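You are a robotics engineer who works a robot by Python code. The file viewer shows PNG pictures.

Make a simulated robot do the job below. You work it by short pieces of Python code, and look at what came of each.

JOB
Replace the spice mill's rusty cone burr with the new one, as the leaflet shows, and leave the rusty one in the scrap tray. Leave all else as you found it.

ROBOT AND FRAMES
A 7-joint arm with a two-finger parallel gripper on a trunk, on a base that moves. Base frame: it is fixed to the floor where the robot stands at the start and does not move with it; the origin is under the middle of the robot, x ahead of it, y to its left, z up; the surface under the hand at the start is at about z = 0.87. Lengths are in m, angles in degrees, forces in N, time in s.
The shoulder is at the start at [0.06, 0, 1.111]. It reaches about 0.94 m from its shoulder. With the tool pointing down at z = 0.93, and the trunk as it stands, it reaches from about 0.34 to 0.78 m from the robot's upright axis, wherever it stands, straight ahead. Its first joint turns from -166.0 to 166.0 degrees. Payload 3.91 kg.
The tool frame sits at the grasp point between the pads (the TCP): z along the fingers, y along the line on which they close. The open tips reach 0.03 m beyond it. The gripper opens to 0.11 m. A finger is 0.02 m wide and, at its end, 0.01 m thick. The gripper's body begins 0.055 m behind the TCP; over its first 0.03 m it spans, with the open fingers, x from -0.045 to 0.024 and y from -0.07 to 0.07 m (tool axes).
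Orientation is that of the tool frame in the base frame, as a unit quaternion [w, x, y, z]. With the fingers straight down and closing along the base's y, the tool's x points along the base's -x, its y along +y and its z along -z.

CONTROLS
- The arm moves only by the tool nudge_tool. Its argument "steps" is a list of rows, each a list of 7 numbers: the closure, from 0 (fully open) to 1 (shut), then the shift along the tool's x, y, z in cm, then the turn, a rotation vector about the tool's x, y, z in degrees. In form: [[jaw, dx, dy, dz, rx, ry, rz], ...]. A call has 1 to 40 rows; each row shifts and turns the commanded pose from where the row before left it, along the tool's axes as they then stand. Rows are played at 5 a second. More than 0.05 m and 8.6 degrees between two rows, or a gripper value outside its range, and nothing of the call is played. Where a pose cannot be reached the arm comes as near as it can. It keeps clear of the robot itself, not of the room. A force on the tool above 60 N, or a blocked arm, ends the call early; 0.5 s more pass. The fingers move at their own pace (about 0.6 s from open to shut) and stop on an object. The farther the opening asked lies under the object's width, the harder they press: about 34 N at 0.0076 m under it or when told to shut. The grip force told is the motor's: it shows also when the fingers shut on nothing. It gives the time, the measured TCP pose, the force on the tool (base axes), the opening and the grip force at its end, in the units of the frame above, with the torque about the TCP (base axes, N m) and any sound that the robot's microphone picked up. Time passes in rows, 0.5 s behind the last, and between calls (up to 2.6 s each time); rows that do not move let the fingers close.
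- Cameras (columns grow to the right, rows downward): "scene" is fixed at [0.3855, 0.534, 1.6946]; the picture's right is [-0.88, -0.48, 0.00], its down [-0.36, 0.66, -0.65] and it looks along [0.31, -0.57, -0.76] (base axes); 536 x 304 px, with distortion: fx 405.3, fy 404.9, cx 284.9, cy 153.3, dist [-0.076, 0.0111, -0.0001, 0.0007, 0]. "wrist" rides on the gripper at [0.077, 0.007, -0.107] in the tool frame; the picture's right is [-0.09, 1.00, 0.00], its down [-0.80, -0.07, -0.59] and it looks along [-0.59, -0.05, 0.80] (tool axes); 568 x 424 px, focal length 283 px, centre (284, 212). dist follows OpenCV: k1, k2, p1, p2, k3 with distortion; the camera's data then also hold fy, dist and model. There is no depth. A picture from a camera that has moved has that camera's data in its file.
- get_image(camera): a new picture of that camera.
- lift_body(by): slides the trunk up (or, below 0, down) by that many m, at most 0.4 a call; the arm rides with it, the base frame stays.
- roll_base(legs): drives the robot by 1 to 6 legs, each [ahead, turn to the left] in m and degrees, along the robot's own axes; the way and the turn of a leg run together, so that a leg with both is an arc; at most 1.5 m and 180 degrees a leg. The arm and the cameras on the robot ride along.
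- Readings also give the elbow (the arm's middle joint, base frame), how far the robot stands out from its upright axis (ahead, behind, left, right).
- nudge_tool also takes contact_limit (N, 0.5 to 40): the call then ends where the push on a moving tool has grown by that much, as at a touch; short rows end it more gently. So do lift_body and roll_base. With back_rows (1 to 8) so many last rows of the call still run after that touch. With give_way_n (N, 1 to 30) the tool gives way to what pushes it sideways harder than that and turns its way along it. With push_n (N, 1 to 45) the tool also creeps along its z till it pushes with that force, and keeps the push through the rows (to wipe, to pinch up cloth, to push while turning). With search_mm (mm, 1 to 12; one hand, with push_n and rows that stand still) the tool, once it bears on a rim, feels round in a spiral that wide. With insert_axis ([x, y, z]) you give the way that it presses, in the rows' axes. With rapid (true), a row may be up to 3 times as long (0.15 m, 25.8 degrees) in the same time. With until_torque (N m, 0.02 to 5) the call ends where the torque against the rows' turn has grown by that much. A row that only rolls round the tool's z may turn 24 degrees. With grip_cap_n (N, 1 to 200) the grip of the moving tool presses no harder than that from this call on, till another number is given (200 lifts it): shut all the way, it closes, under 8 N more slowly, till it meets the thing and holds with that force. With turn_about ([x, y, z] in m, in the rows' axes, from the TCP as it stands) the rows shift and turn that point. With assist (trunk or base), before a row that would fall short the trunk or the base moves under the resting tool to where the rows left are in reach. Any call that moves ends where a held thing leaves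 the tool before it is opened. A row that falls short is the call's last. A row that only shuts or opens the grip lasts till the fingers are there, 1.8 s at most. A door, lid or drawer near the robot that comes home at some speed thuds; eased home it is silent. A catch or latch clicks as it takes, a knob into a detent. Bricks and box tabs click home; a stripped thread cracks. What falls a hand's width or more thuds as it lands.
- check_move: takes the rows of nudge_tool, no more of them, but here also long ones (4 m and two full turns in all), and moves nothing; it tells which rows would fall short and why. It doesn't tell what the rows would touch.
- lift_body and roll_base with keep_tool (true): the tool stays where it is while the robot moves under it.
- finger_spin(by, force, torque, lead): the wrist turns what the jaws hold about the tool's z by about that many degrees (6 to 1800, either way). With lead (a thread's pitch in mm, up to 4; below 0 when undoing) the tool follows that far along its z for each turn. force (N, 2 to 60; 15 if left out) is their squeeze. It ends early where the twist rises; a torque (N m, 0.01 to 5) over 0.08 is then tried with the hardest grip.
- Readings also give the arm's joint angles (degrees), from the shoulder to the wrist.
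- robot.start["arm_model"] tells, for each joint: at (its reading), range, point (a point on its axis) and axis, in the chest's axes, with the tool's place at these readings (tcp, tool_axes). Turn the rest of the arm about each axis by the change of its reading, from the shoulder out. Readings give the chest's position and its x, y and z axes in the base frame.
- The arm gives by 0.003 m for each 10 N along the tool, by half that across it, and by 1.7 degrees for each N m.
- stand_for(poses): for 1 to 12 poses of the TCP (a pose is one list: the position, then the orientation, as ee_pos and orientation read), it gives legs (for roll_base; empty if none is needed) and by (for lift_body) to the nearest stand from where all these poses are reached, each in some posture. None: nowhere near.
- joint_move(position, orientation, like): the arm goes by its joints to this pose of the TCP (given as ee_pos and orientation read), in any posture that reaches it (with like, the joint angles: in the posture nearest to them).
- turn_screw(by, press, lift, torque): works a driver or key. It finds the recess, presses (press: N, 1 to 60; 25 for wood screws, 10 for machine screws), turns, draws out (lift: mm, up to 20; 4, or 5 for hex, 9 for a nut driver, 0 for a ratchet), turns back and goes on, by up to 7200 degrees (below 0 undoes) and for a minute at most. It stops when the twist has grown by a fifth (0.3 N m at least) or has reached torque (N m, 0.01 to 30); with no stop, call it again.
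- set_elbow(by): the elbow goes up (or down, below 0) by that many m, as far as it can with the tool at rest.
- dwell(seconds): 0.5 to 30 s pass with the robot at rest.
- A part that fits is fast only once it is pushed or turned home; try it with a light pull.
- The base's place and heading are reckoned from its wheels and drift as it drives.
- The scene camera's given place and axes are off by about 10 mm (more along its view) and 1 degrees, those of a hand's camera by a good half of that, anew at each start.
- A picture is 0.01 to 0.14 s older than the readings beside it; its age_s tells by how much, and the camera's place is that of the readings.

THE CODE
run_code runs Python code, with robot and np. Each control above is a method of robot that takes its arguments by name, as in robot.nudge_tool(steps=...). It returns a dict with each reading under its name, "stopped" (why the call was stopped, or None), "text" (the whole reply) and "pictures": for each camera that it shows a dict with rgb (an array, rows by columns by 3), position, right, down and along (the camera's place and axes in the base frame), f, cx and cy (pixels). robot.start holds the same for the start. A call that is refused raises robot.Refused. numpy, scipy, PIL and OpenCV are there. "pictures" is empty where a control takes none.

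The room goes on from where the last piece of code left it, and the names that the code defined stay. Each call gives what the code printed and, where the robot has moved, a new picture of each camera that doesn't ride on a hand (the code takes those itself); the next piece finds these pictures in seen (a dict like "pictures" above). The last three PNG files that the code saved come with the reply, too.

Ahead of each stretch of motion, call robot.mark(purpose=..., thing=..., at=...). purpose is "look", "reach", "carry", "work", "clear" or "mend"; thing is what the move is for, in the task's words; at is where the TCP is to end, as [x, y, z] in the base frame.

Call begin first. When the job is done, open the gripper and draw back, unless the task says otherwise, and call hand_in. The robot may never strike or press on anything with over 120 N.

Request:
begin()

```text
The code runs in /workdir/runs/start0.
t: 0.0
ee_pos: [0.4296, -0.2057, 1.1246]
orientation: [0.0, 0.0, 1.0, 0.0]
contact_force: [-0.6, -0.1, 0.4]
moment: [0.03, 0.01, 0.03]
gripper_width: 0.1096
gripper_force: 0.1
joint angles: [14.2, 10.3, -16.7, 111.5, 3.4, 58.7, -32.4]
elbow: [0.1552, -0.0362, 1.4783]
trunk travel left (down, up): [-0.556, 0.054]
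robot x, y, heading: [-0.001, -0.0029, 0.2]
stands out: [0.485, 0.25, 0.258, 0.274]
chest position: [-0.0005, -0.0001, 1.1111]
chest axes: [[1.0, 0.0, 0.0], [0.0, 1.0, 0.0], [0.0, 0.0, 1.0]]
at 0 s; pictures: scene
```

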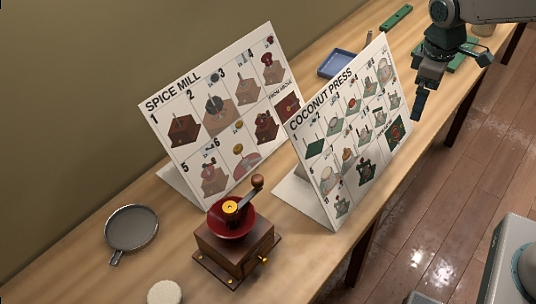

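```python
from PIL import Image
import numpy as np
print(robot.start.keys())
print({k:v for k,v in robot.start.items() if k not in ('pictures',)})
r=robot.get_image(camera='scene')
s=r['pictures']['scene']
print({k:v for k,v in s.items() if k!='rgb'})
Image.fromarray(s['rgb']).resize((536*3,304*3),Image.LANCZOS).save('s0.png')
r=robot.get_image(camera='wrist')
w=r['pictures']['wrist']
print({k:v for k,v in w.items() if k!='rgb'})
Image.fromarray(w['rgb']).resize((568*2,424*2),Image.LANCZOS).save('w0.png')
```

```text
dict_keys(['stopped', 'text', 't', 'ee_pos', 'orientation', 'contact_force', 'moment', 'gripper_width', 'gripper_force', 'joint angles', 'elbow', 'trunk travel left (down, up)', 'robot x, y, heading', 'stands out', 'chest position', 'chest axes', 'pictures', 'arm_model'])
{'stopped': None, 'text': 't: 0.0\nee_pos: [0.4296, -0.2057, 1.1246]\norientation: [0.0, 0.0, 1.0, 0.0]\ncontact_force: [-0.6, -0.1, 0.4]\nmoment: [0.03, 0.01, 0.03]\ngripper_width: 0.1096\ngripper_force: 0.1\njoint angles: [14.2, 10.3, -16.7, 111.5, 3.4, 58.7, -32.4]\nelbow: [0.1552, -0.0362, 1.4783]\ntrunk travel left (down, up): [-0.556, 0.054]\nrobot x, y, heading: [-0.001, -0.0029, 0.2]\nstands out: [0.485, 0.25, 0.258, 0.274]\nchest position: [-0.0005, -0.0001, 1.1111]\nchest axes: [[1.0, 0.0, 0.0], [0.0, 1.0, 0.0], [0.0, 0.0, 1.0]]', 't': 0.0, 'ee_pos': [0.4296, -0.2057, 1.1246], 'orientation': [0.0, 0.0, 1.0, 0.0], 'contact_force': [-0.6, -0.1, 0.4], 'moment': [0.03, 0.01, 0.03], 'gripper_width': 0.1096, 'gripper_force': 0.1, 'joint angles': [14.2, 10.3, -16.7, 111.5, 3.4, 58.7, -32.4], 'elbow': [0.1552, -0.0362, 1.4783], 'trunk travel left (down, up)': [-0.556, 0.054], 'robot x, y, heading': [-0.001, -0.0029, 0.2], 'stands out': [0.485, 0.25, 0.258, 0.274], 'chest position': [-0.0005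, -0.0001, 1.1111], 'chest axes': [[1.0, 0.0, 0.0], [0.0, 1.0, 0.0], [0.0, 0.0, 1.0]], 'arm_model': {'at': [14.17, 10.29, -16.66, 111.45, 3.44, 58.73, -32.36], 'range': [[-164.0, 164.0], [-84.0, 118.0], [-147.0, 147.0], [2.0, 147.0], [-164.0, 164.0], [-115.0, 115.0], [-172.0, 172.0]], 'point': [[0.06, 0.0, -0.1599], [0.06, 0.0, 0.0001], [0.0797, -0.005, 0.1122], [0.1577, -0.0359, 0.3675], [0.2563, -0.0957, 0.3416], [0.4281, -0.2045, 0.218], [0.4281, -0.2045, 0.148]], 'axis': [[0.0, 0.0, -1.0], [0.2447, 0.9696, 0.0], [0.1732, -0.0437, 0.9839], [0.5079, 0.8599, -0.0512], [0.722, -0.4574, -0.5191], [0.5352, 0.8447, 0.0001], [0.0001, 0.0001, -1.0]], 'slides': [False, False, False, False, False, False, False], 'tcp': [0.4281, -0.2045, 0.013], 'tool_axes': [[-1.0, 0.0, -0.0001], [0.0, 1.0, 0.0001], [0.0001, 0.0001, -1.0]]}}
{'position': array([0.3855, 0.534 , 1.6946]), 'right': array([-0.8777, -0.4792,  0.    ]), 'down': array([-0.3624,  0.6638, -0.6542]), 'along': array([ 0.3135, -0.5742, -0.7563]), 'f': 405.3, 'cx': 284.9, 'cy': 153.3, 'fy': 404.9, 'dist': array([-0.076 ,  0.0111, -0.0001,  0.0007,  0.    ]), 'model': 'radial', 'age_s': 0.032}
{'position': array([ 0.3524, -0.1964,  1.2317]), 'right': array([ 8.840e-02,  9.961e-01, -4.000e-04]), 'down': array([ 0.801 , -0.0708,  0.5945]), 'along': array([ 0.5921, -0.0529, -0.8041]), 'f': 283.1, 'cx': 284.0, 'cy': 212.0, 'age_s': 0.031}
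at 0 s; pictures: s0.png, w0.png
```

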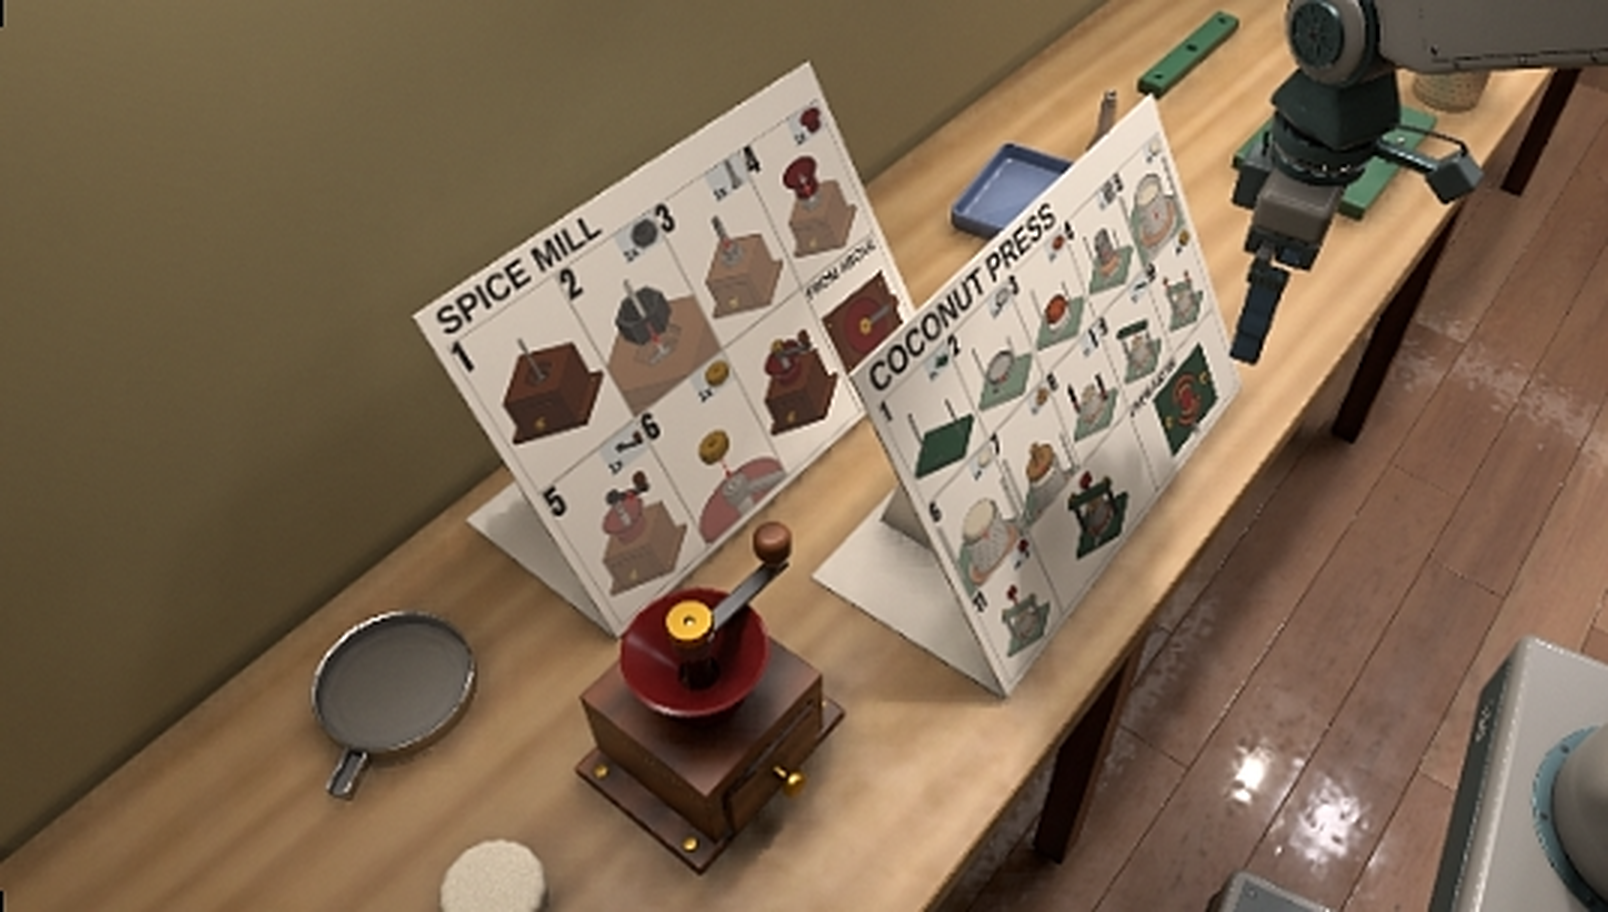

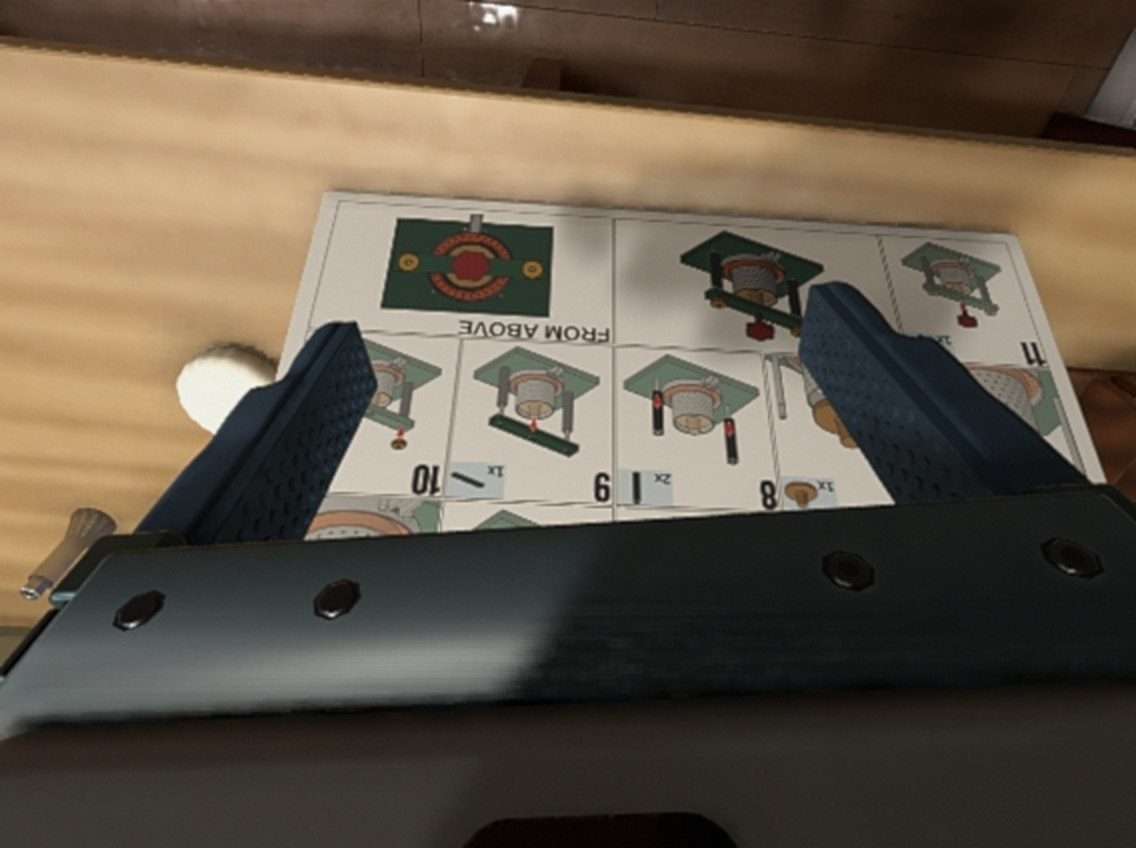

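```python
import cv2
def crop(p,box,k,name):
    im=Image.fromarray(p['rgb'] if isinstance(p,dict) else p).crop(box)
    im.resize((im.width*k,im.height*k),Image.BICUBIC).save(name)
def ray(p,u,v):
    if 'dist' in p and p['dist'] is not None:
        K=np.array([[p['f'],0,p['cx']],[0,p.get('fy',p['f']),p['cy']],[0,0,1]])
        x,y=cv2.undistortPoints(np.array([[[u,v]]],float),K,np.array(p['dist'],float))[0,0]
    else:
        x,y=(u-p['cx'])/p['f'],(v-p['cy'])/p['f']
    d=np.array(p['along'])+x*np.array(p['right'])+y*np.array(p['down'])
    return np.array(p['position']),d/np.linalg.norm(d)
def onz(p,u,v,z):
    o,d=ray(p,u,v); return o+d*(z-o[2])/d[2]
def proj(p,X):
    X=np.array(X,float)-p['position']
    x,y,z=X@p['right'],X@p['down'],X@p['along']
    x/=z;y/=z
    if 'dist' in p and p['dist'] is not None:
        k1,k2,p1,p2,k3=p['dist'];r2=x*x+y*y;f=1+k1*r2+k2*r2*r2+k3*r2**3
        x,y=x*f+2*p1*x*y+p2*(r2+2*x*x),y*f+p1*(r2+2*y*y)+2*p2*x*y
    return np.array([p['cx']+p['f']*x,p['cy']+p.get('fy',p['f'])*y])
np.set_printoptions(precision=4,suppress=True)
# average several frames to reduce grain
S=[robot.get_image(camera='scene')['pictures']['scene']['rgb'].astype(float) for i in range(6)]
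savg=np.mean(S,0).astype(np.uint8)
s0=dict(s);s0['rgb']=savg
crop(savg,(130,10,320,220),7,'a.png')
crop(savg,(170,160,300,304),8,'b.png')
crop(savg,(300,0,536,130),6,'c.png')
for n,(u,v) in dict(baseL=(192,257),baseF=(234,291),baseR=(281,238),pan=(131,228),white=(165,298),tray=(335,65),newburr=(367,48),cocoA=(335,232),cocoB=(413,130),cocoBack=(270,192),spA=(205,212),spBack=(156,173),edge1=(305,304),edge2=(440,115),wall1=(0,287),wall2=(368,0)).items():
    print(n,onz(s,u,v,0.87))
```

```text
baseL [0.7624 0.2741 0.87  ]
baseF [0.638  0.2942 0.87  ]
baseR [0.6124 0.137  0.87  ]
pan [0.9334 0.285  0.87  ]
white [0.7554 0.3775 0.87  ]
tray [ 0.7675 -0.5141  0.87  ]
newburr [ 0.7089 -0.6589  0.87  ]
cocoA [0.5104 0.0637 0.87  ]
cocoB [ 0.4487 -0.3444  0.87  ]
cocoBack [0.6988 0.0375 0.87  ]
spA [0.8063 0.1636 0.87  ]
spBack [0.9893 0.1283 0.87  ]
edge1 [0.4951 0.2474 0.87  ]
edge2 [ 0.3957 -0.4444  0.87  ]
wall1 [1.0865 0.5418 0.87  ]
wall2 [ 0.8267 -0.9817  0.87  ]
at 0 s; pictures: a.png, b.png, c.png
```

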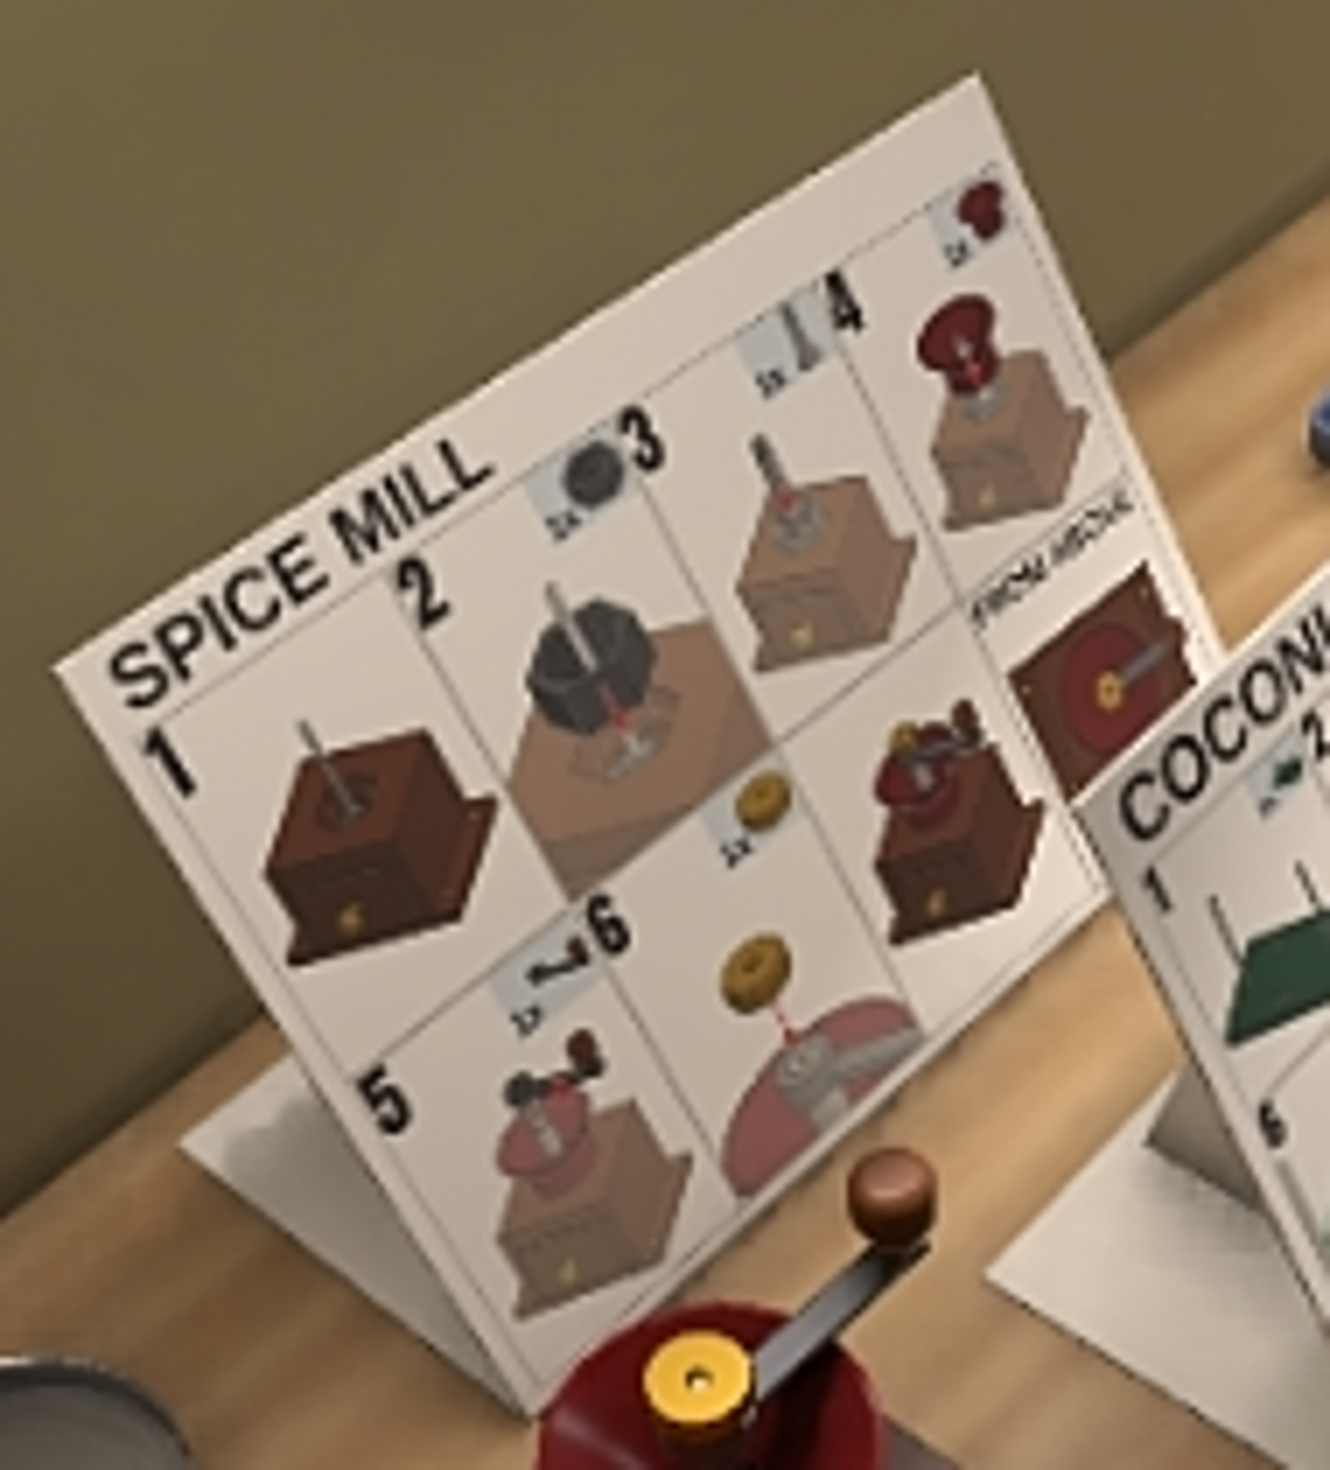

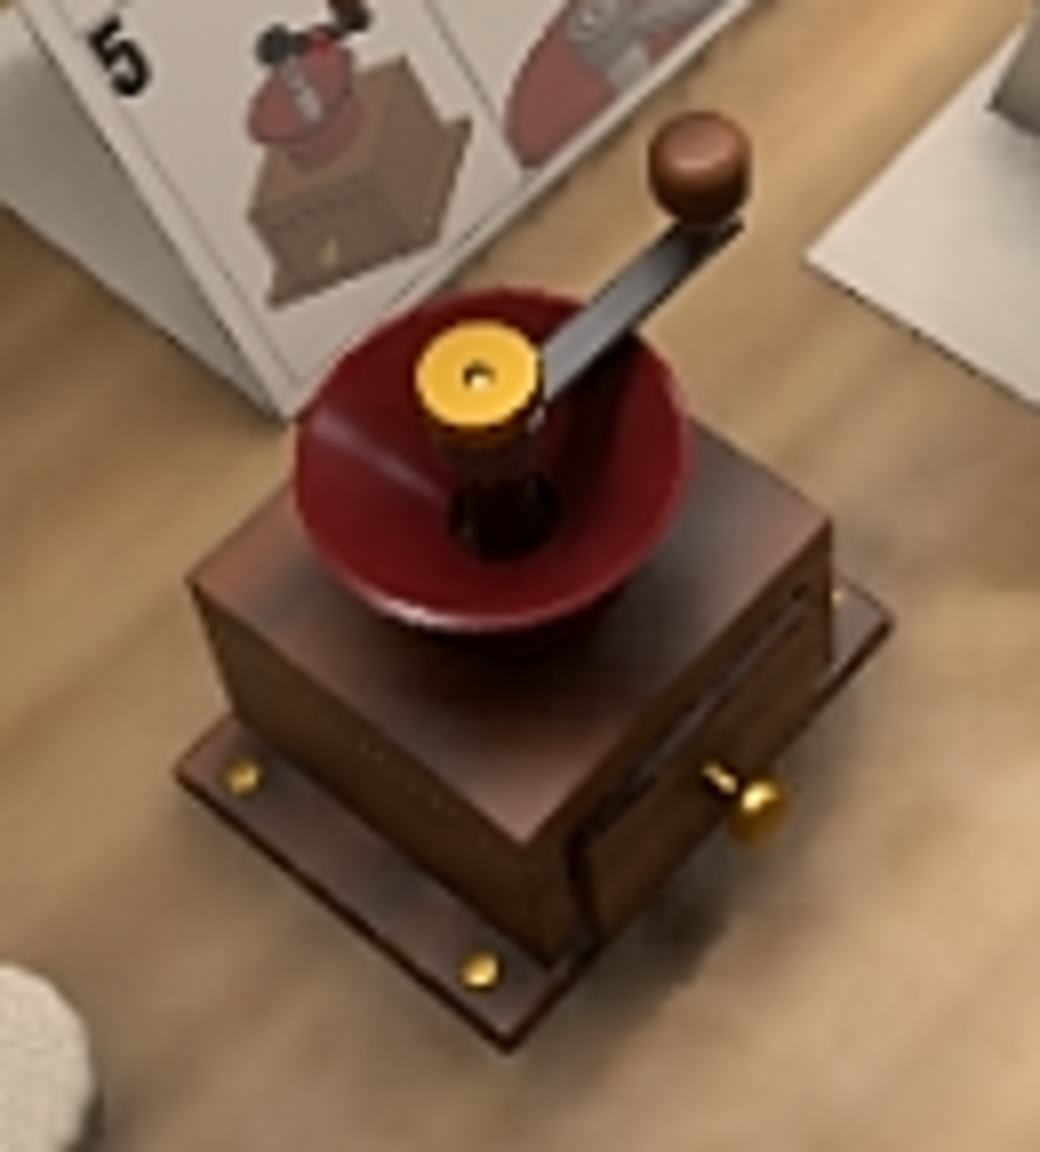

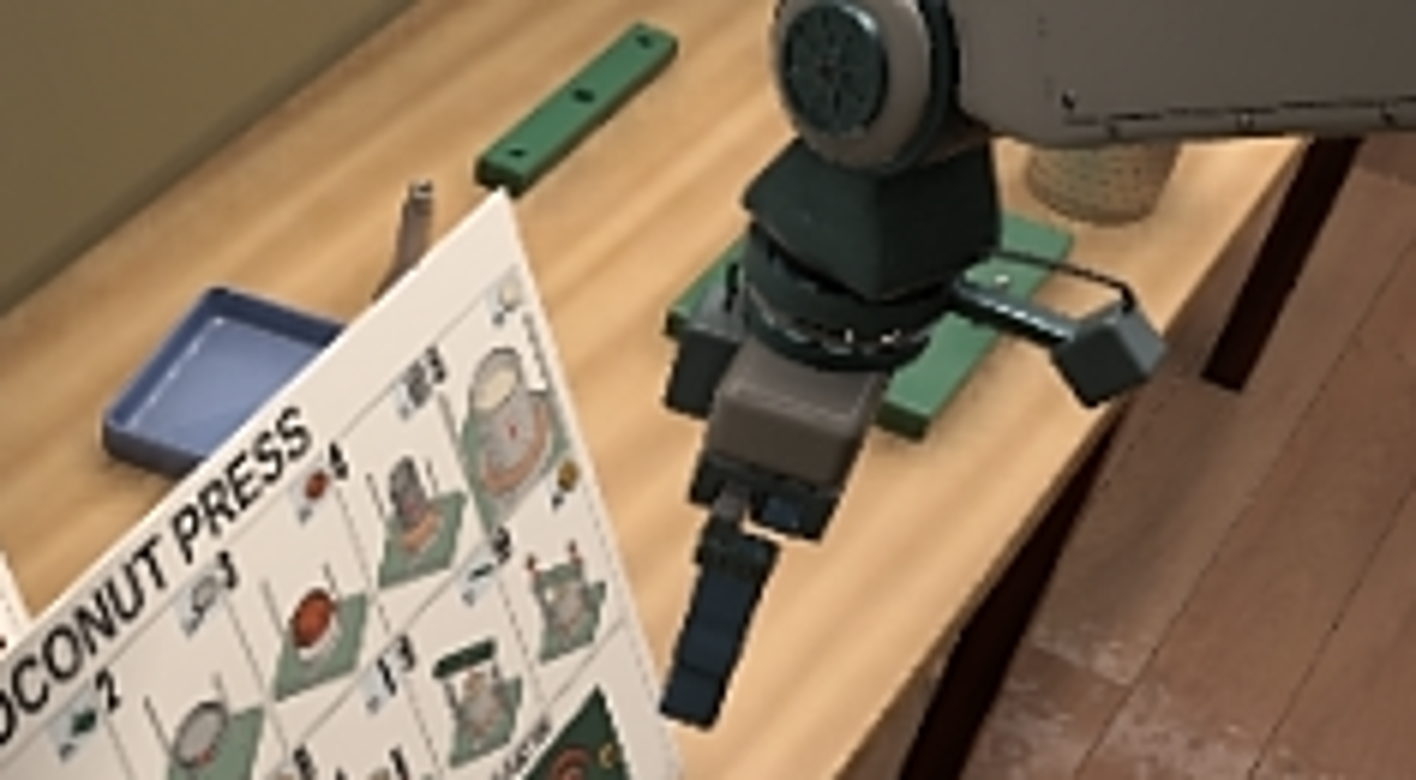

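```python
def tri(obs):
    A=np.zeros((3,3));b=np.zeros(3)
    for p,u,v in obs:
        o,d=ray(p,u,v);M=np.eye(3)-np.outer(d,d);A+=M;b+=M@o
    X=np.linalg.solve(A,b)
    return X,[np.round(proj(p,X)-[u,v],1) for p,u,v in obs]
w0=w
print('cocoBL',tri([(s,335.3,232.3),(w,509,117)]))
print('cocoBR',tri([(s,413.5,129),(w,163,96)]))
print('burrtop',tri([(s,369.7,31),(w,15,295)]))
print('white2',onz(w,115,195,0.89),'burr base',onz(w,46,265,0.87))
for n,(u,v) in dict(leg1=(350,286),leg2=(449,146),leg3=(505,64)).items(): print(n,onz(s,u,v,0))
for z in (0.2,0.3,0.4): print('basecorner',onz(s,412,291,z))
for z in (0.9,1.0,1.1): print('chestcorner',onz(s,511,212,z))
from scipy.optimize import minimize_scalar
def top(bl,br,u,v):
    # top corner lies in the plane through bl normal to (br-bl)
    n=br-bl;o,d=ray(s,u,v);return o+d*((bl-o)@n)/(d@n)
bl=onz(s,335.3,232.3,.87);br=onz(s,413.5,129,.87)
print('coco',bl,br,top(bl,br,283.3,124.5),top(br,bl,383.7,31.5))
bl2=onz(s,205,212,.87);br2=bl2+(br-bl)
print('spice',bl2,top(bl2,br2,137.7,105))
for z in (1.05,1.1,1.15): print(onz(s,137.7,105,z),onz(s,269.5,20.3,z))
for n,(u,v) in dict(t1=(336,48),t2=(317,71),t3=(358,54)).items(): print(n,onz(s,u,v,0.89))
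c=(onz(s,192,256.5,.877)+onz(s,281.5,237.7,.877))/2;print('mill c',c)
for z in (1.0,1.02,1.04,1.06,1.08): print(z,onz(s,229.7,206.7,z),onz(s,257.3,180,z+0.02))
for z in (0.94,0.95,0.96,0.97): print(z,onz(s,193.6,232.4,z),onz(s,235.4,265,z),onz(s,273.8,225,z))
crop(w,(0,150,160,330),6,'a.png')
```

```text
cocoBL (array([0.4997, 0.0718, 0.8788]), [array([2.9, 2.5]), array([-2.6,  7.1])])
cocoBR (array([ 0.4419, -0.3608,  0.855 ]), [array([2.2, 1.9]), array([0.1, 6.8])])
burrtop (array([ 0.72  , -0.699 ,  0.9172]), [array([ 0.4, -1.1]), array([ 2.5, -1.5])])
white2 [ 0.5523 -0.4582  0.89  ] burr base [ 0.7012 -0.6684  0.87  ]
leg1 [ 0.4747 -0.2187  0.    ]
leg2 [ 0.2957 -1.2476  0.    ]
leg3 [ 0.1257 -2.2272  0.    ]
basecorner [ 0.2466 -0.2228  0.2   ]
basecorner [ 0.2559 -0.1721  0.3   ]
basecorner [ 0.2652 -0.1215  0.4   ]
chestcorner [ 0.1602 -0.1637  0.9   ]
chestcorner [ 0.1885 -0.0759  1.    ]
chestcorner [0.2169 0.0119 1.1   ]
coco [0.5095 0.0641 0.87  ] [ 0.4487 -0.349   0.87  ] [0.6575 0.0423 1.1313] [ 0.5954 -0.3706  1.1308]
spice [0.8063 0.1636 0.87  ] [0.9401 0.1439 1.142 ]
[1.0325 0.079  1.05  ] [ 0.9436 -0.3926  1.05  ]
[0.9823 0.1143 1.1   ] [ 0.9003 -0.3207  1.1   ]
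[0.9321 0.1495 1.15  ] [ 0.857  -0.2488  1.15  ]
t1 [ 0.794 -0.578  0.89 ]
t2 [ 0.7959 -0.4318  0.89  ]
t3 [ 0.7151 -0.5821  0.89  ]
mill c [0.6849 0.2073 0.877 ]
1.0 [0.7032 0.1871 1.    ] [0.6803 0.114  1.02  ]
1.02 [0.694  0.1971 1.02  ] [0.6716 0.1265 1.04  ]
1.04 [0.6849 0.2071 1.04  ] [0.6628 0.1389 1.06  ]
1.06 [0.6757 0.2171 1.06  ] [0.6541 0.1514 1.08  ]
1.08 [0.6666 0.2271 1.08  ] [0.6454 0.1638 1.1   ]
0.94 [0.7618 0.2485 0.94  ] [0.6436 0.2679 0.94  ] [0.6219 0.1507 0.94  ]
0.95 [0.7568 0.2523 0.95  ] [0.6402 0.2714 0.95  ] [0.6187 0.1558 0.95  ]
0.96 [0.7519 0.2561 0.96  ] [0.6367 0.275  0.96  ] [0.6156 0.1608 0.96  ]
0.97 [0.7469 0.2599 0.97  ] [0.6333 0.2785 0.97  ] [0.6125 0.1659 0.97  ]
at 0 s; pictures: a.png
```

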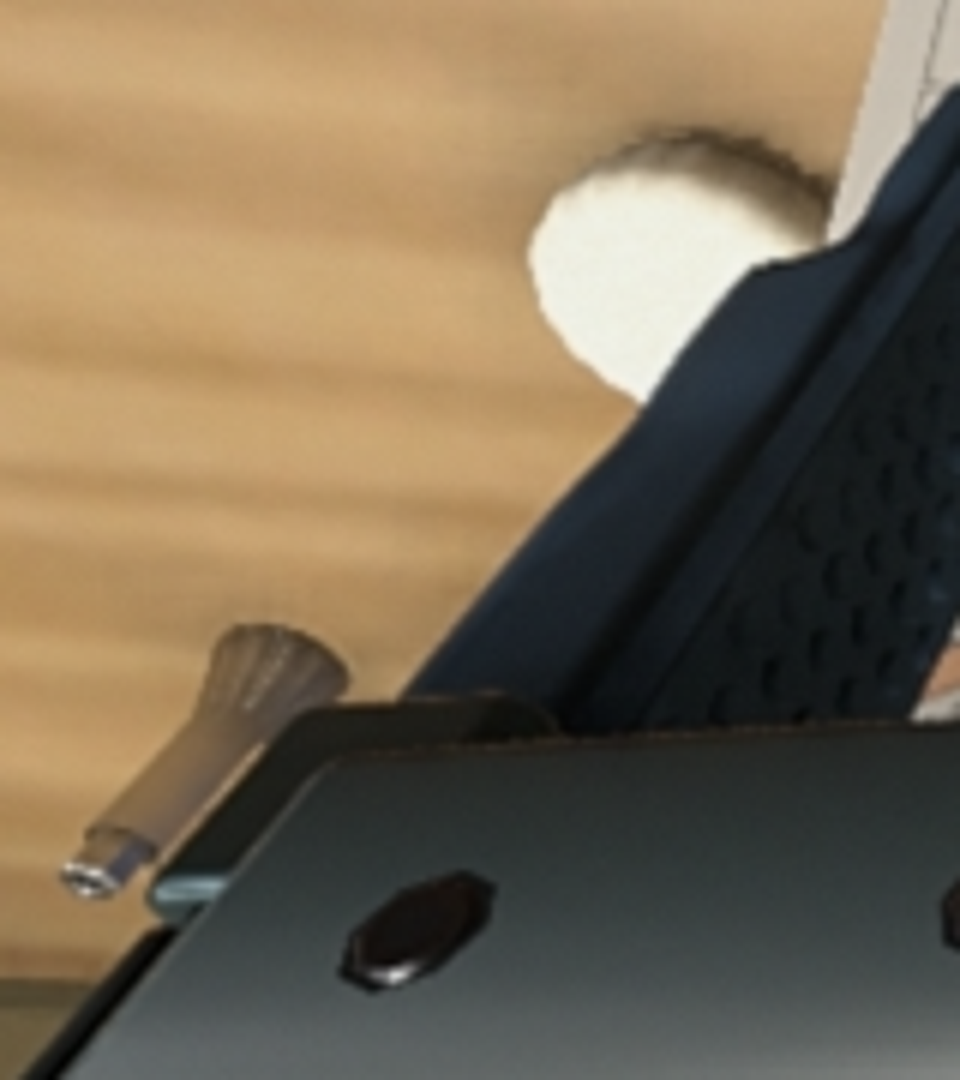

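```python
from scipy.spatial.transform import Rotation as Rot, Slerp
last=robot.start
def q2R(q): return Rot.from_quat([q[1],q[2],q[3],q[0]])
def R2q(R):
    x,y,z,w_=R.as_quat(); return [w_,x,y,z]
RD=q2R([0,0,1,0])
def down(yaw,pitch=0):
    # yaw about base z; pitch>0 swings the fingers outward (away from the camera side)
    return Rot.from_euler('z',yaw,degrees=True)*Rot.from_euler('y',-pitch,degrees=True)*RD
def pose(): return np.array(last['ee_pos']),q2R(last['orientation'])
def yaw_of(R):
    m=R.as_matrix(); return np.degrees(np.arctan2(-m[0,1],m[1,1]))
jaw=0.0
def J(width): return float(np.clip(1-width/0.11,0,1))
def rep(r,full=False):
    global last
    last=r
    if full: print(r['text'])
    else:
        R=q2R(r['orientation'])
        print('t',r['t'],'p',r['ee_pos'],'yaw %.1f'%yaw_of(R),'z',R.as_matrix()[:,2].round(3),'F',r['contact_force'],'M',r['moment'],'w',r['gripper_width'],'g',r['gripper_force'],'stop',r['stopped'])
        known=('t:','ee_pos','orientation','contact_force','moment','gripper_','joint angles','elbow','trunk travel','robot x','stands out','chest ')
        for l in r['text'].split('\n'):
            if not l.startswith(known): print('   |',l)
    return r
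def plan(wps,j=None,v=0.04,wv=7.5,start=None,ease=True,j0=None):
    """wps: list of (pos,Rot); smooth rows through them"""
    p,R=start if start is not None else pose()
    P=[p]+[np.array(a,float) for a,b in wps];Rs=[R]
    for a,b in wps: Rs.append(b if b is not None else Rs[-1])
    vs=v if isinstance(v,(list,tuple)) else [v]*len(wps)
    T=[0]
    for i in range(len(wps)):
        T.append(T[-1]+max(np.linalg.norm(P[i+1]-P[i])/vs[i],np.degrees((Rs[i].inv()*Rs[i+1]).magnitude())/wv,1e-3))
    sl=Slerp(T,Rot.concatenate(Rs));P=np.array(P)
    n=int(np.ceil(T[-1]))+(2 if ease and T[-1]>2 else 0);n=max(n,1)
    wts=np.ones(n)
    if ease and n>=4: wts[0]=.45;wts[-1]=.3;wts[-2]=.7
    ts=np.minimum(np.cumsum(wts)/wts.sum()*T[-1],T[-1])
    rows=[];ja=jaw if j0 is None else j0;jb=ja if j is None else j
    for k,t in enumerate(ts):
        pn=np.array([np.interp(t,T,P[:,i]) for i in range(3)]);Rn=sl(t)
        rows.append([float(jb)]+list(R.inv().apply(pn-p)*100)+list((R.inv()*Rn).as_rotvec(degrees=True)))
        p,R=pn,Rn
    return [[float(x) for x in r_] for r_ in rows]
def go(wps,j=None,v=0.04,wv=7.5,hold=0,start=None,ease=True,**kw):
    global jaw
    rows=plan(wps,j,v,wv,start,ease)
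    if j is not None: jaw=j
    rows+= [[jaw,0,0,0,0,0,0]]*hold
    for i in range(0,len(rows),40):
        r=robot.nudge_tool(steps=rows[i:i+40],**kw)
        rep(r)
        if r['stopped']: break
    return r
def chk(wps,**kw):
    rows=plan(wps,**kw);print(len(rows),robot.check_move(steps=rows[:40])['text'])
shots={}
def snap(name,cam='wrist',k=2,n=3,save=True):
    ps=[robot.get_image(camera=cam)['pictures'][cam] for i in range(n)]
    p=dict(ps[-1]);p['rgb']=np.mean([a['rgb'].astype(float) for a in ps],0).round().astype(np.uint8)
    p['tcp'],p['R']=pose();p['width']=last['gripper_width']
    shots[name]=p
    if save:
        im=Image.fromarray(p['rgb']);im.resize((im.width*k,im.height*k),Image.BICUBIC).save(name+'.png')
    return p
w0['tcp'],w0['R']=pose();shots['w0']=w0
print(robot.stand_for(poses=[[0.68,0.21,1.15]+R2q(down(30)),[0.68,0.21,1.0]+R2q(down(30)),[0.70,-0.67,0.95]+R2q(down(-30)),[0.75,-0.5,0.97]+R2q(down(-30)),[0.55,0.33,0.93]+R2q(down(30))])['text'])
robot.mark(purpose='reach',thing='spice mill (stand that also reaches the scrap tray and new burr)',at=[0.50,-0.50,1.20])
go([([0.4296,-0.2057,1.20],down(0))])
rep(robot.roll_base(legs=[[0,-90],[0.085,0],[0.195,80]]),True)
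snap('w1');
```

```text
legs: [[0.0, -56.3], [0.2704, 0.0], [0.0, 56.3]]
by: 0.0
t 0.9 p [0.4272, -0.2045, 1.2015] yaw -0.0 z [ 0.  0. -1.] F [0.1, 0.5, 0.0] M [-0.01, 0.01, -0.02] w 0.1096 g 0.1 stop None
   | joints allow a turn about the tool's z of: [200.0, -140.0]
t: 9.4
ee_pos: [0.4959, -0.5033, 1.201]
orientation: [0.001, 0.085, 0.996, 0.0]
contact_force: [-0.4, 0.0, -0.1]
moment: [0.03, -0.02, -0.02]
gripper_width: 0.1096
gripper_force: 0.0
joint angles: [13.7, 6.4, -16.6, 103.1, 1.9, 70.8, -30.9]
elbow: [0.2389, -0.2776, 1.4868]
trunk travel left (down, up): [-0.556, 0.054]
robot x, y, heading: [0.112, -0.2284, -10.0]
stands out: [0.482, 0.259, 0.258, 0.274]
chest position: [0.1088, -0.2279, 1.1113]
chest axes: [[0.9854, -0.1705, 0.0002], [0.1705, 0.9854, 0.0002], [-0.0002, -0.0001, 1.0]]
at 9 s; pictures: scene, w1.png
```

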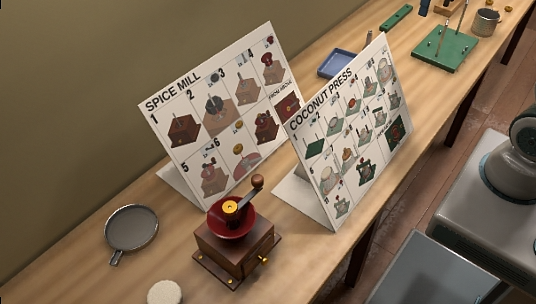

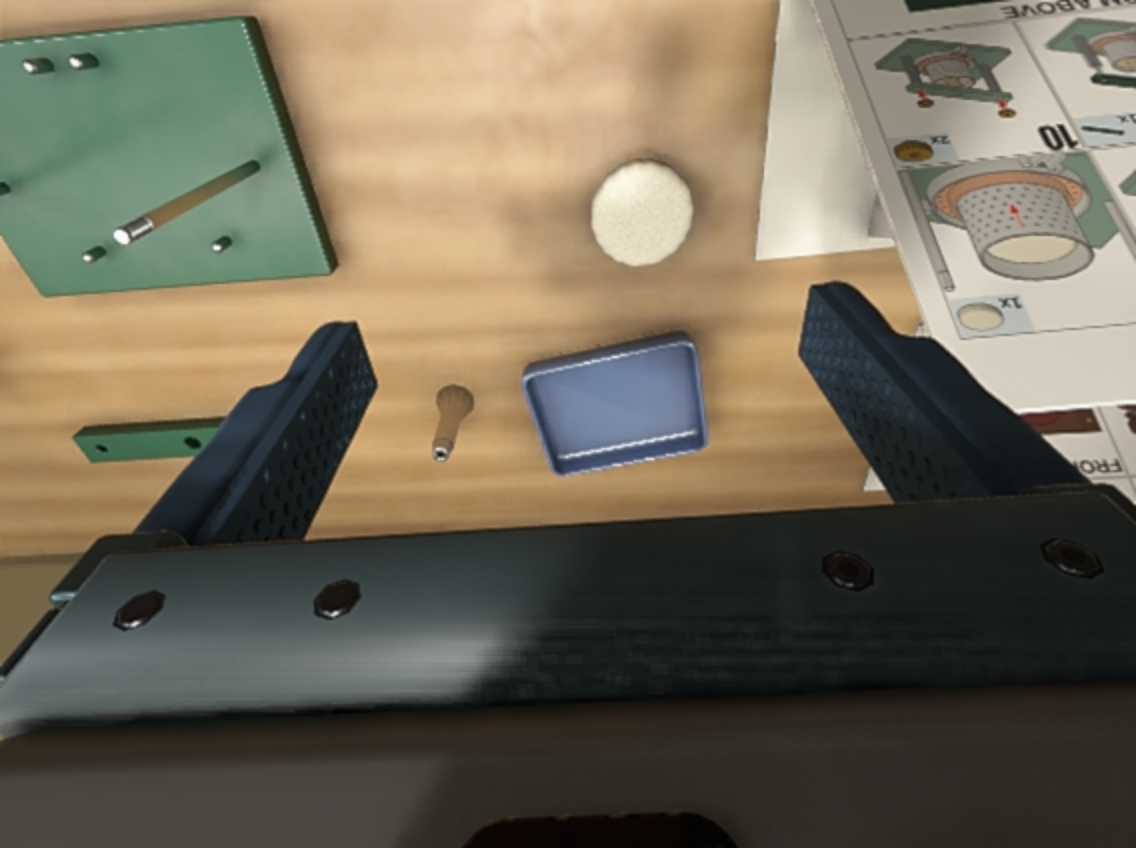

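```python
w1=shots['w1']
crop(w1,(190,150,370,250),7,'a.png')
print('burr top',tri([(w0,15,295.5),(w1,220.3,227)]))
print('burr base',onz(w1,227,201,.872),onz(w0,46,262,.872))
print('white',tri([(w0,115,198),(w1,321,107)]))
for u,v in [(262,187),(346,169),(353,223),(279,237)]: print('tray',onz(w1,u,v,.89))
print('rod',onz(w1,127,83,.885),[onz(w1,62,118,z) for z in (1.0,1.05,1.1)])
print('leaflet foot',onz(w1,378,130,.872))
chk([([0.50,-0.15,1.22],down(0)),([0.56,0.12,1.21],down(-10)),([0.62,0.22,1.17],down(-10))])
chk([([0.71,-0.665,0.96],down(-10))])
```

```text
burr top (array([ 0.6872, -0.6607,  0.9449]), [array([-1.2, -2. ]), array([1.2, 1.8])])
burr base [ 0.6805 -0.6609  0.872 ] [ 0.6918 -0.6611  0.872 ]
white (array([ 0.5543, -0.4611,  0.8896]), [array([-1.2, -1.9]), array([1. , 1.9])])
tray [ 0.6579 -0.5845  0.89  ]
tray [ 0.6602 -0.4402  0.89  ]
tray [ 0.7775 -0.4422  0.89  ]
tray [ 0.7758 -0.5866  0.89  ]
rod [ 0.4519 -0.7164  0.885 ] [array([ 0.4567, -0.7412,  1.    ]), array([ 0.4509, -0.6992,  1.05  ]), array([ 0.4451, -0.6572,  1.1   ])]
leaflet foot [ 0.6147 -0.3808  0.872 ]
21 every row is in reach
12 every row is in reach
at 9 s; pictures: scene, a.png
```

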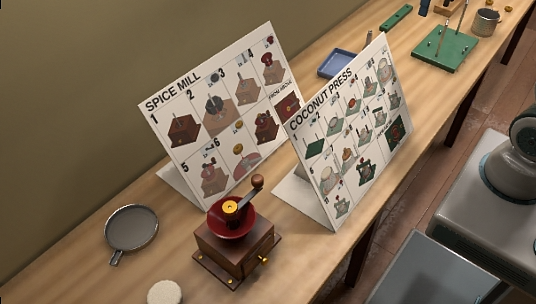

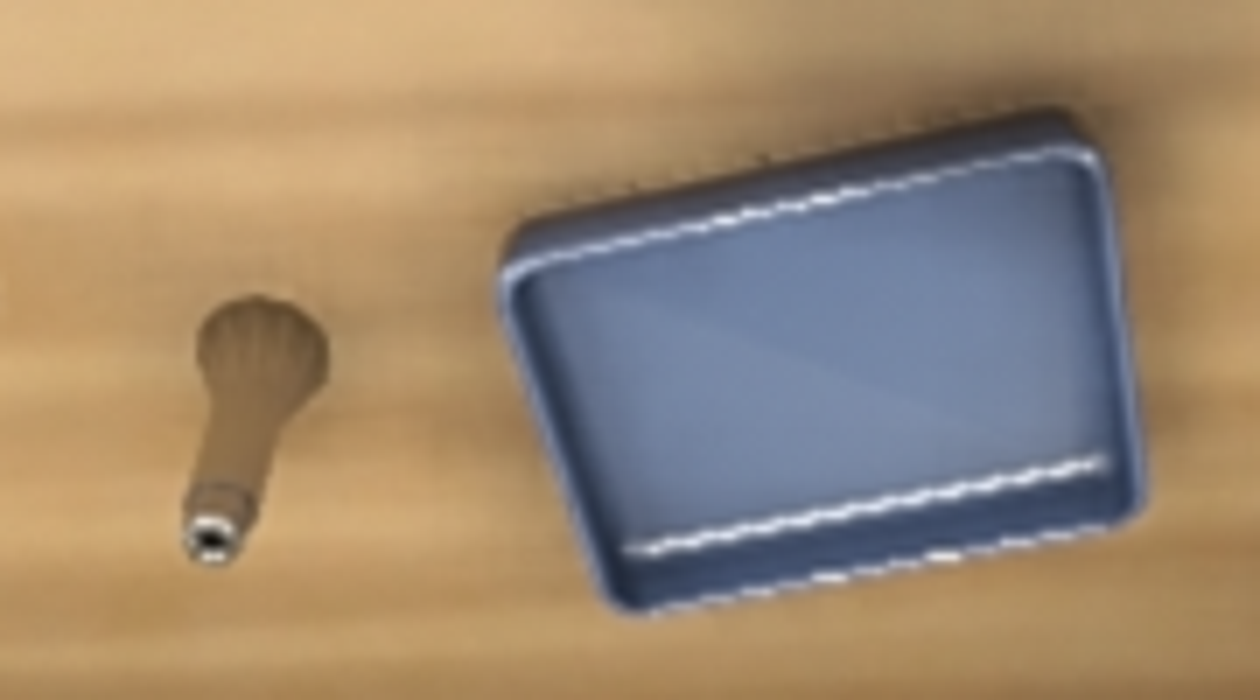

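```python
robot.mark(purpose='reach',thing="spice mill's nut",at=[0.61,0.20,1.17])
go([([0.54,-0.33,1.215],down(-10,5)),([0.63,-0.025,1.215],down(-10,20))])
snap('w2',k=3)
go([([0.615,0.12,1.21],down(0,8)),([0.61,0.19,1.17],down(15,0))],j=J(0.06))
snap('w3');
```

```text
t 12.7 p [0.6317, -0.0242, 1.2134] yaw -10.4 z [ 0.334 -0.064 -0.94 ] F [-0.3, 0.6, 0.0] M [0.02, -0.03, -0.01] w 0.1096 g 0.1 stop None
   | joints allow a turn about the tool's z of: [130.0, -230.0]
t 14.6 p [0.6083, 0.1889, 1.1708] yaw 15.4 z [-0.004  0.001 -1.   ] F [-0.4, 0.1, -0.9] M [0.01, 0.0, -0.02] w 0.0602 g 0.0 stop None
   | joints allow a turn about the tool's z of: [150.0, -230.0]
at 15 s; pictures: scene, w2.png, w3.png
```

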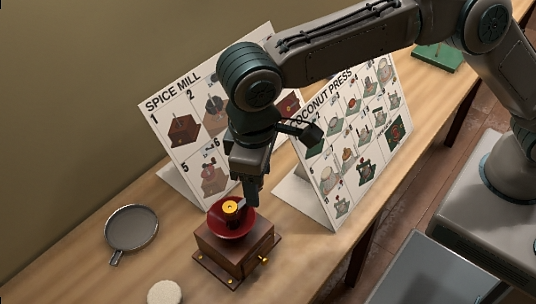

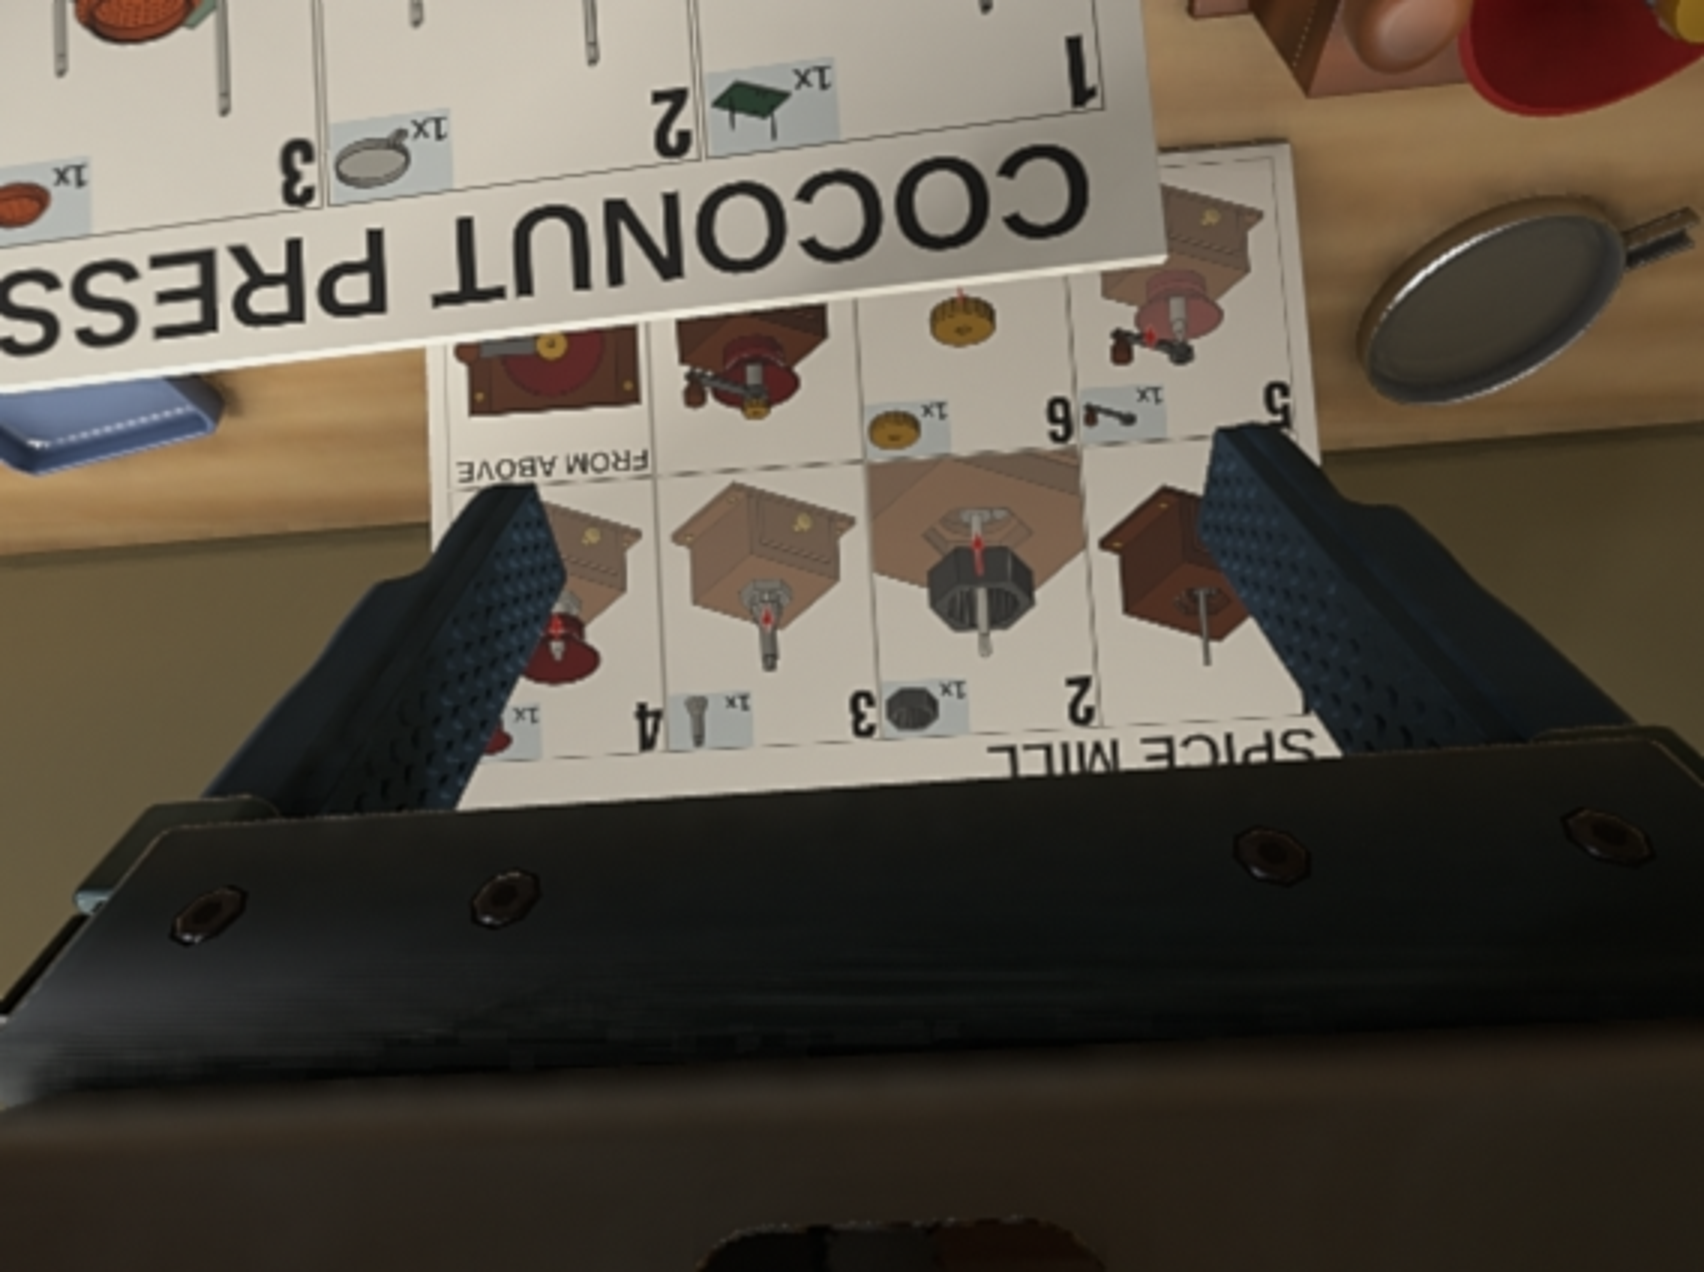

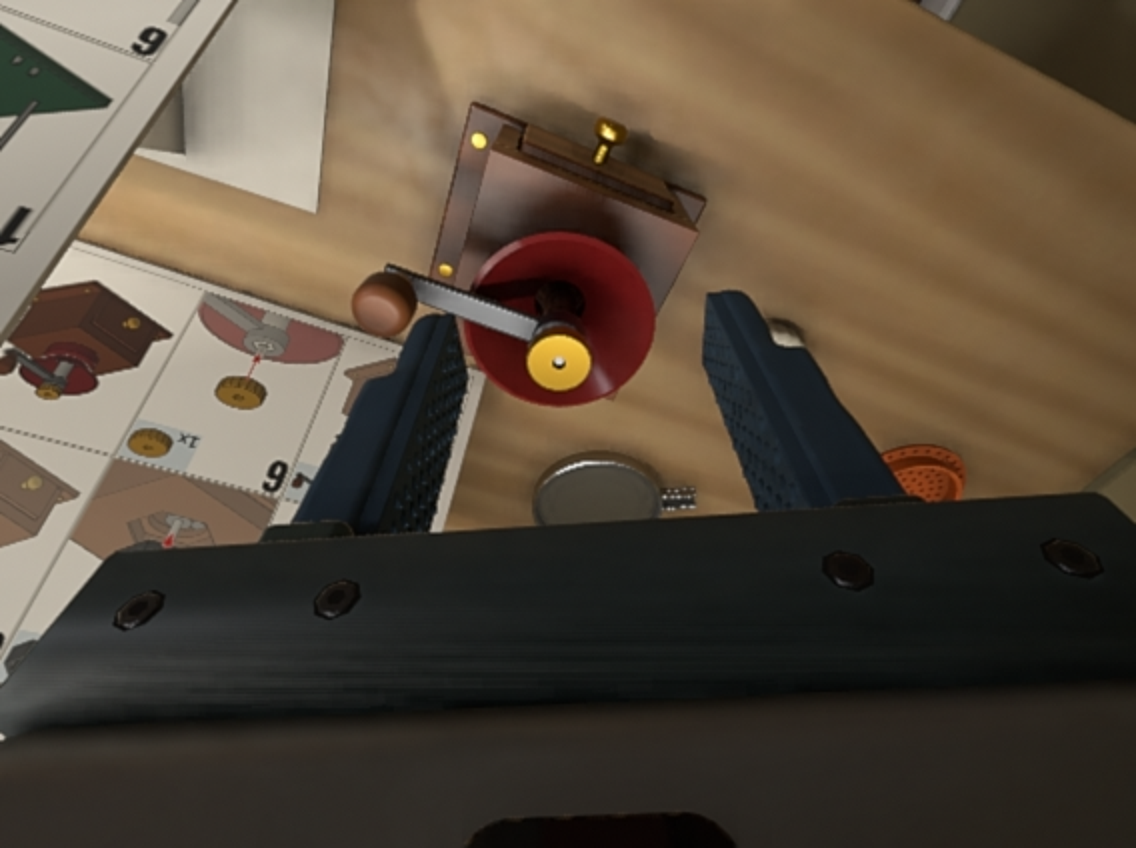

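```python
w2=shots['w2'];w3=shots['w3']
im=Image.fromarray(w2['rgb']).crop((140,50,440,260)).rotate(180);im.resize((1500,1050),Image.LANCZOS).save('a.png')
im=Image.fromarray(w3['rgb']).crop((0,130,180,280)).rotate(180);im.resize((1260,1050),Image.LANCZOS).save('b.png')
crop(w3,(170,40,370,220),6,'c.png')
print('nut',tri([(w3,279.3,181.2),(s,229.7,206.7)]))
for z in (1.02,1.03,1.04,1.05): print(onz(w3,279.3,181.2,z))
print('base corners',onz(w3,236,51,.878),onz(w3,352.5,100,.878),'screws',onz(w3,239.3,70.3,.88),onz(w3,222.5,135,.88))
print('table edge',onz(w3,455,0,.87),onz(w3,568,63,.87))
```

```text
nut (array([0.6891, 0.1977, 1.0162]), [array([-1.8,  5.5]), array([2.1, 2.3])])
[0.6799 0.1982 1.02  ]
[0.6742 0.1973 1.03  ]
[0.6685 0.1964 1.04  ]
[0.6627 0.1955 1.05  ]
base corners [0.5889 0.1265 0.878 ] [0.6186 0.2866 0.878 ] screws [0.6094 0.1326 0.88  ] [0.6989 0.1162 0.88  ]
table edge [0.493  0.3695 0.87  ] [0.5264 0.5475 0.87  ]
at 15 s; pictures: a.png, b.png, c.png
```

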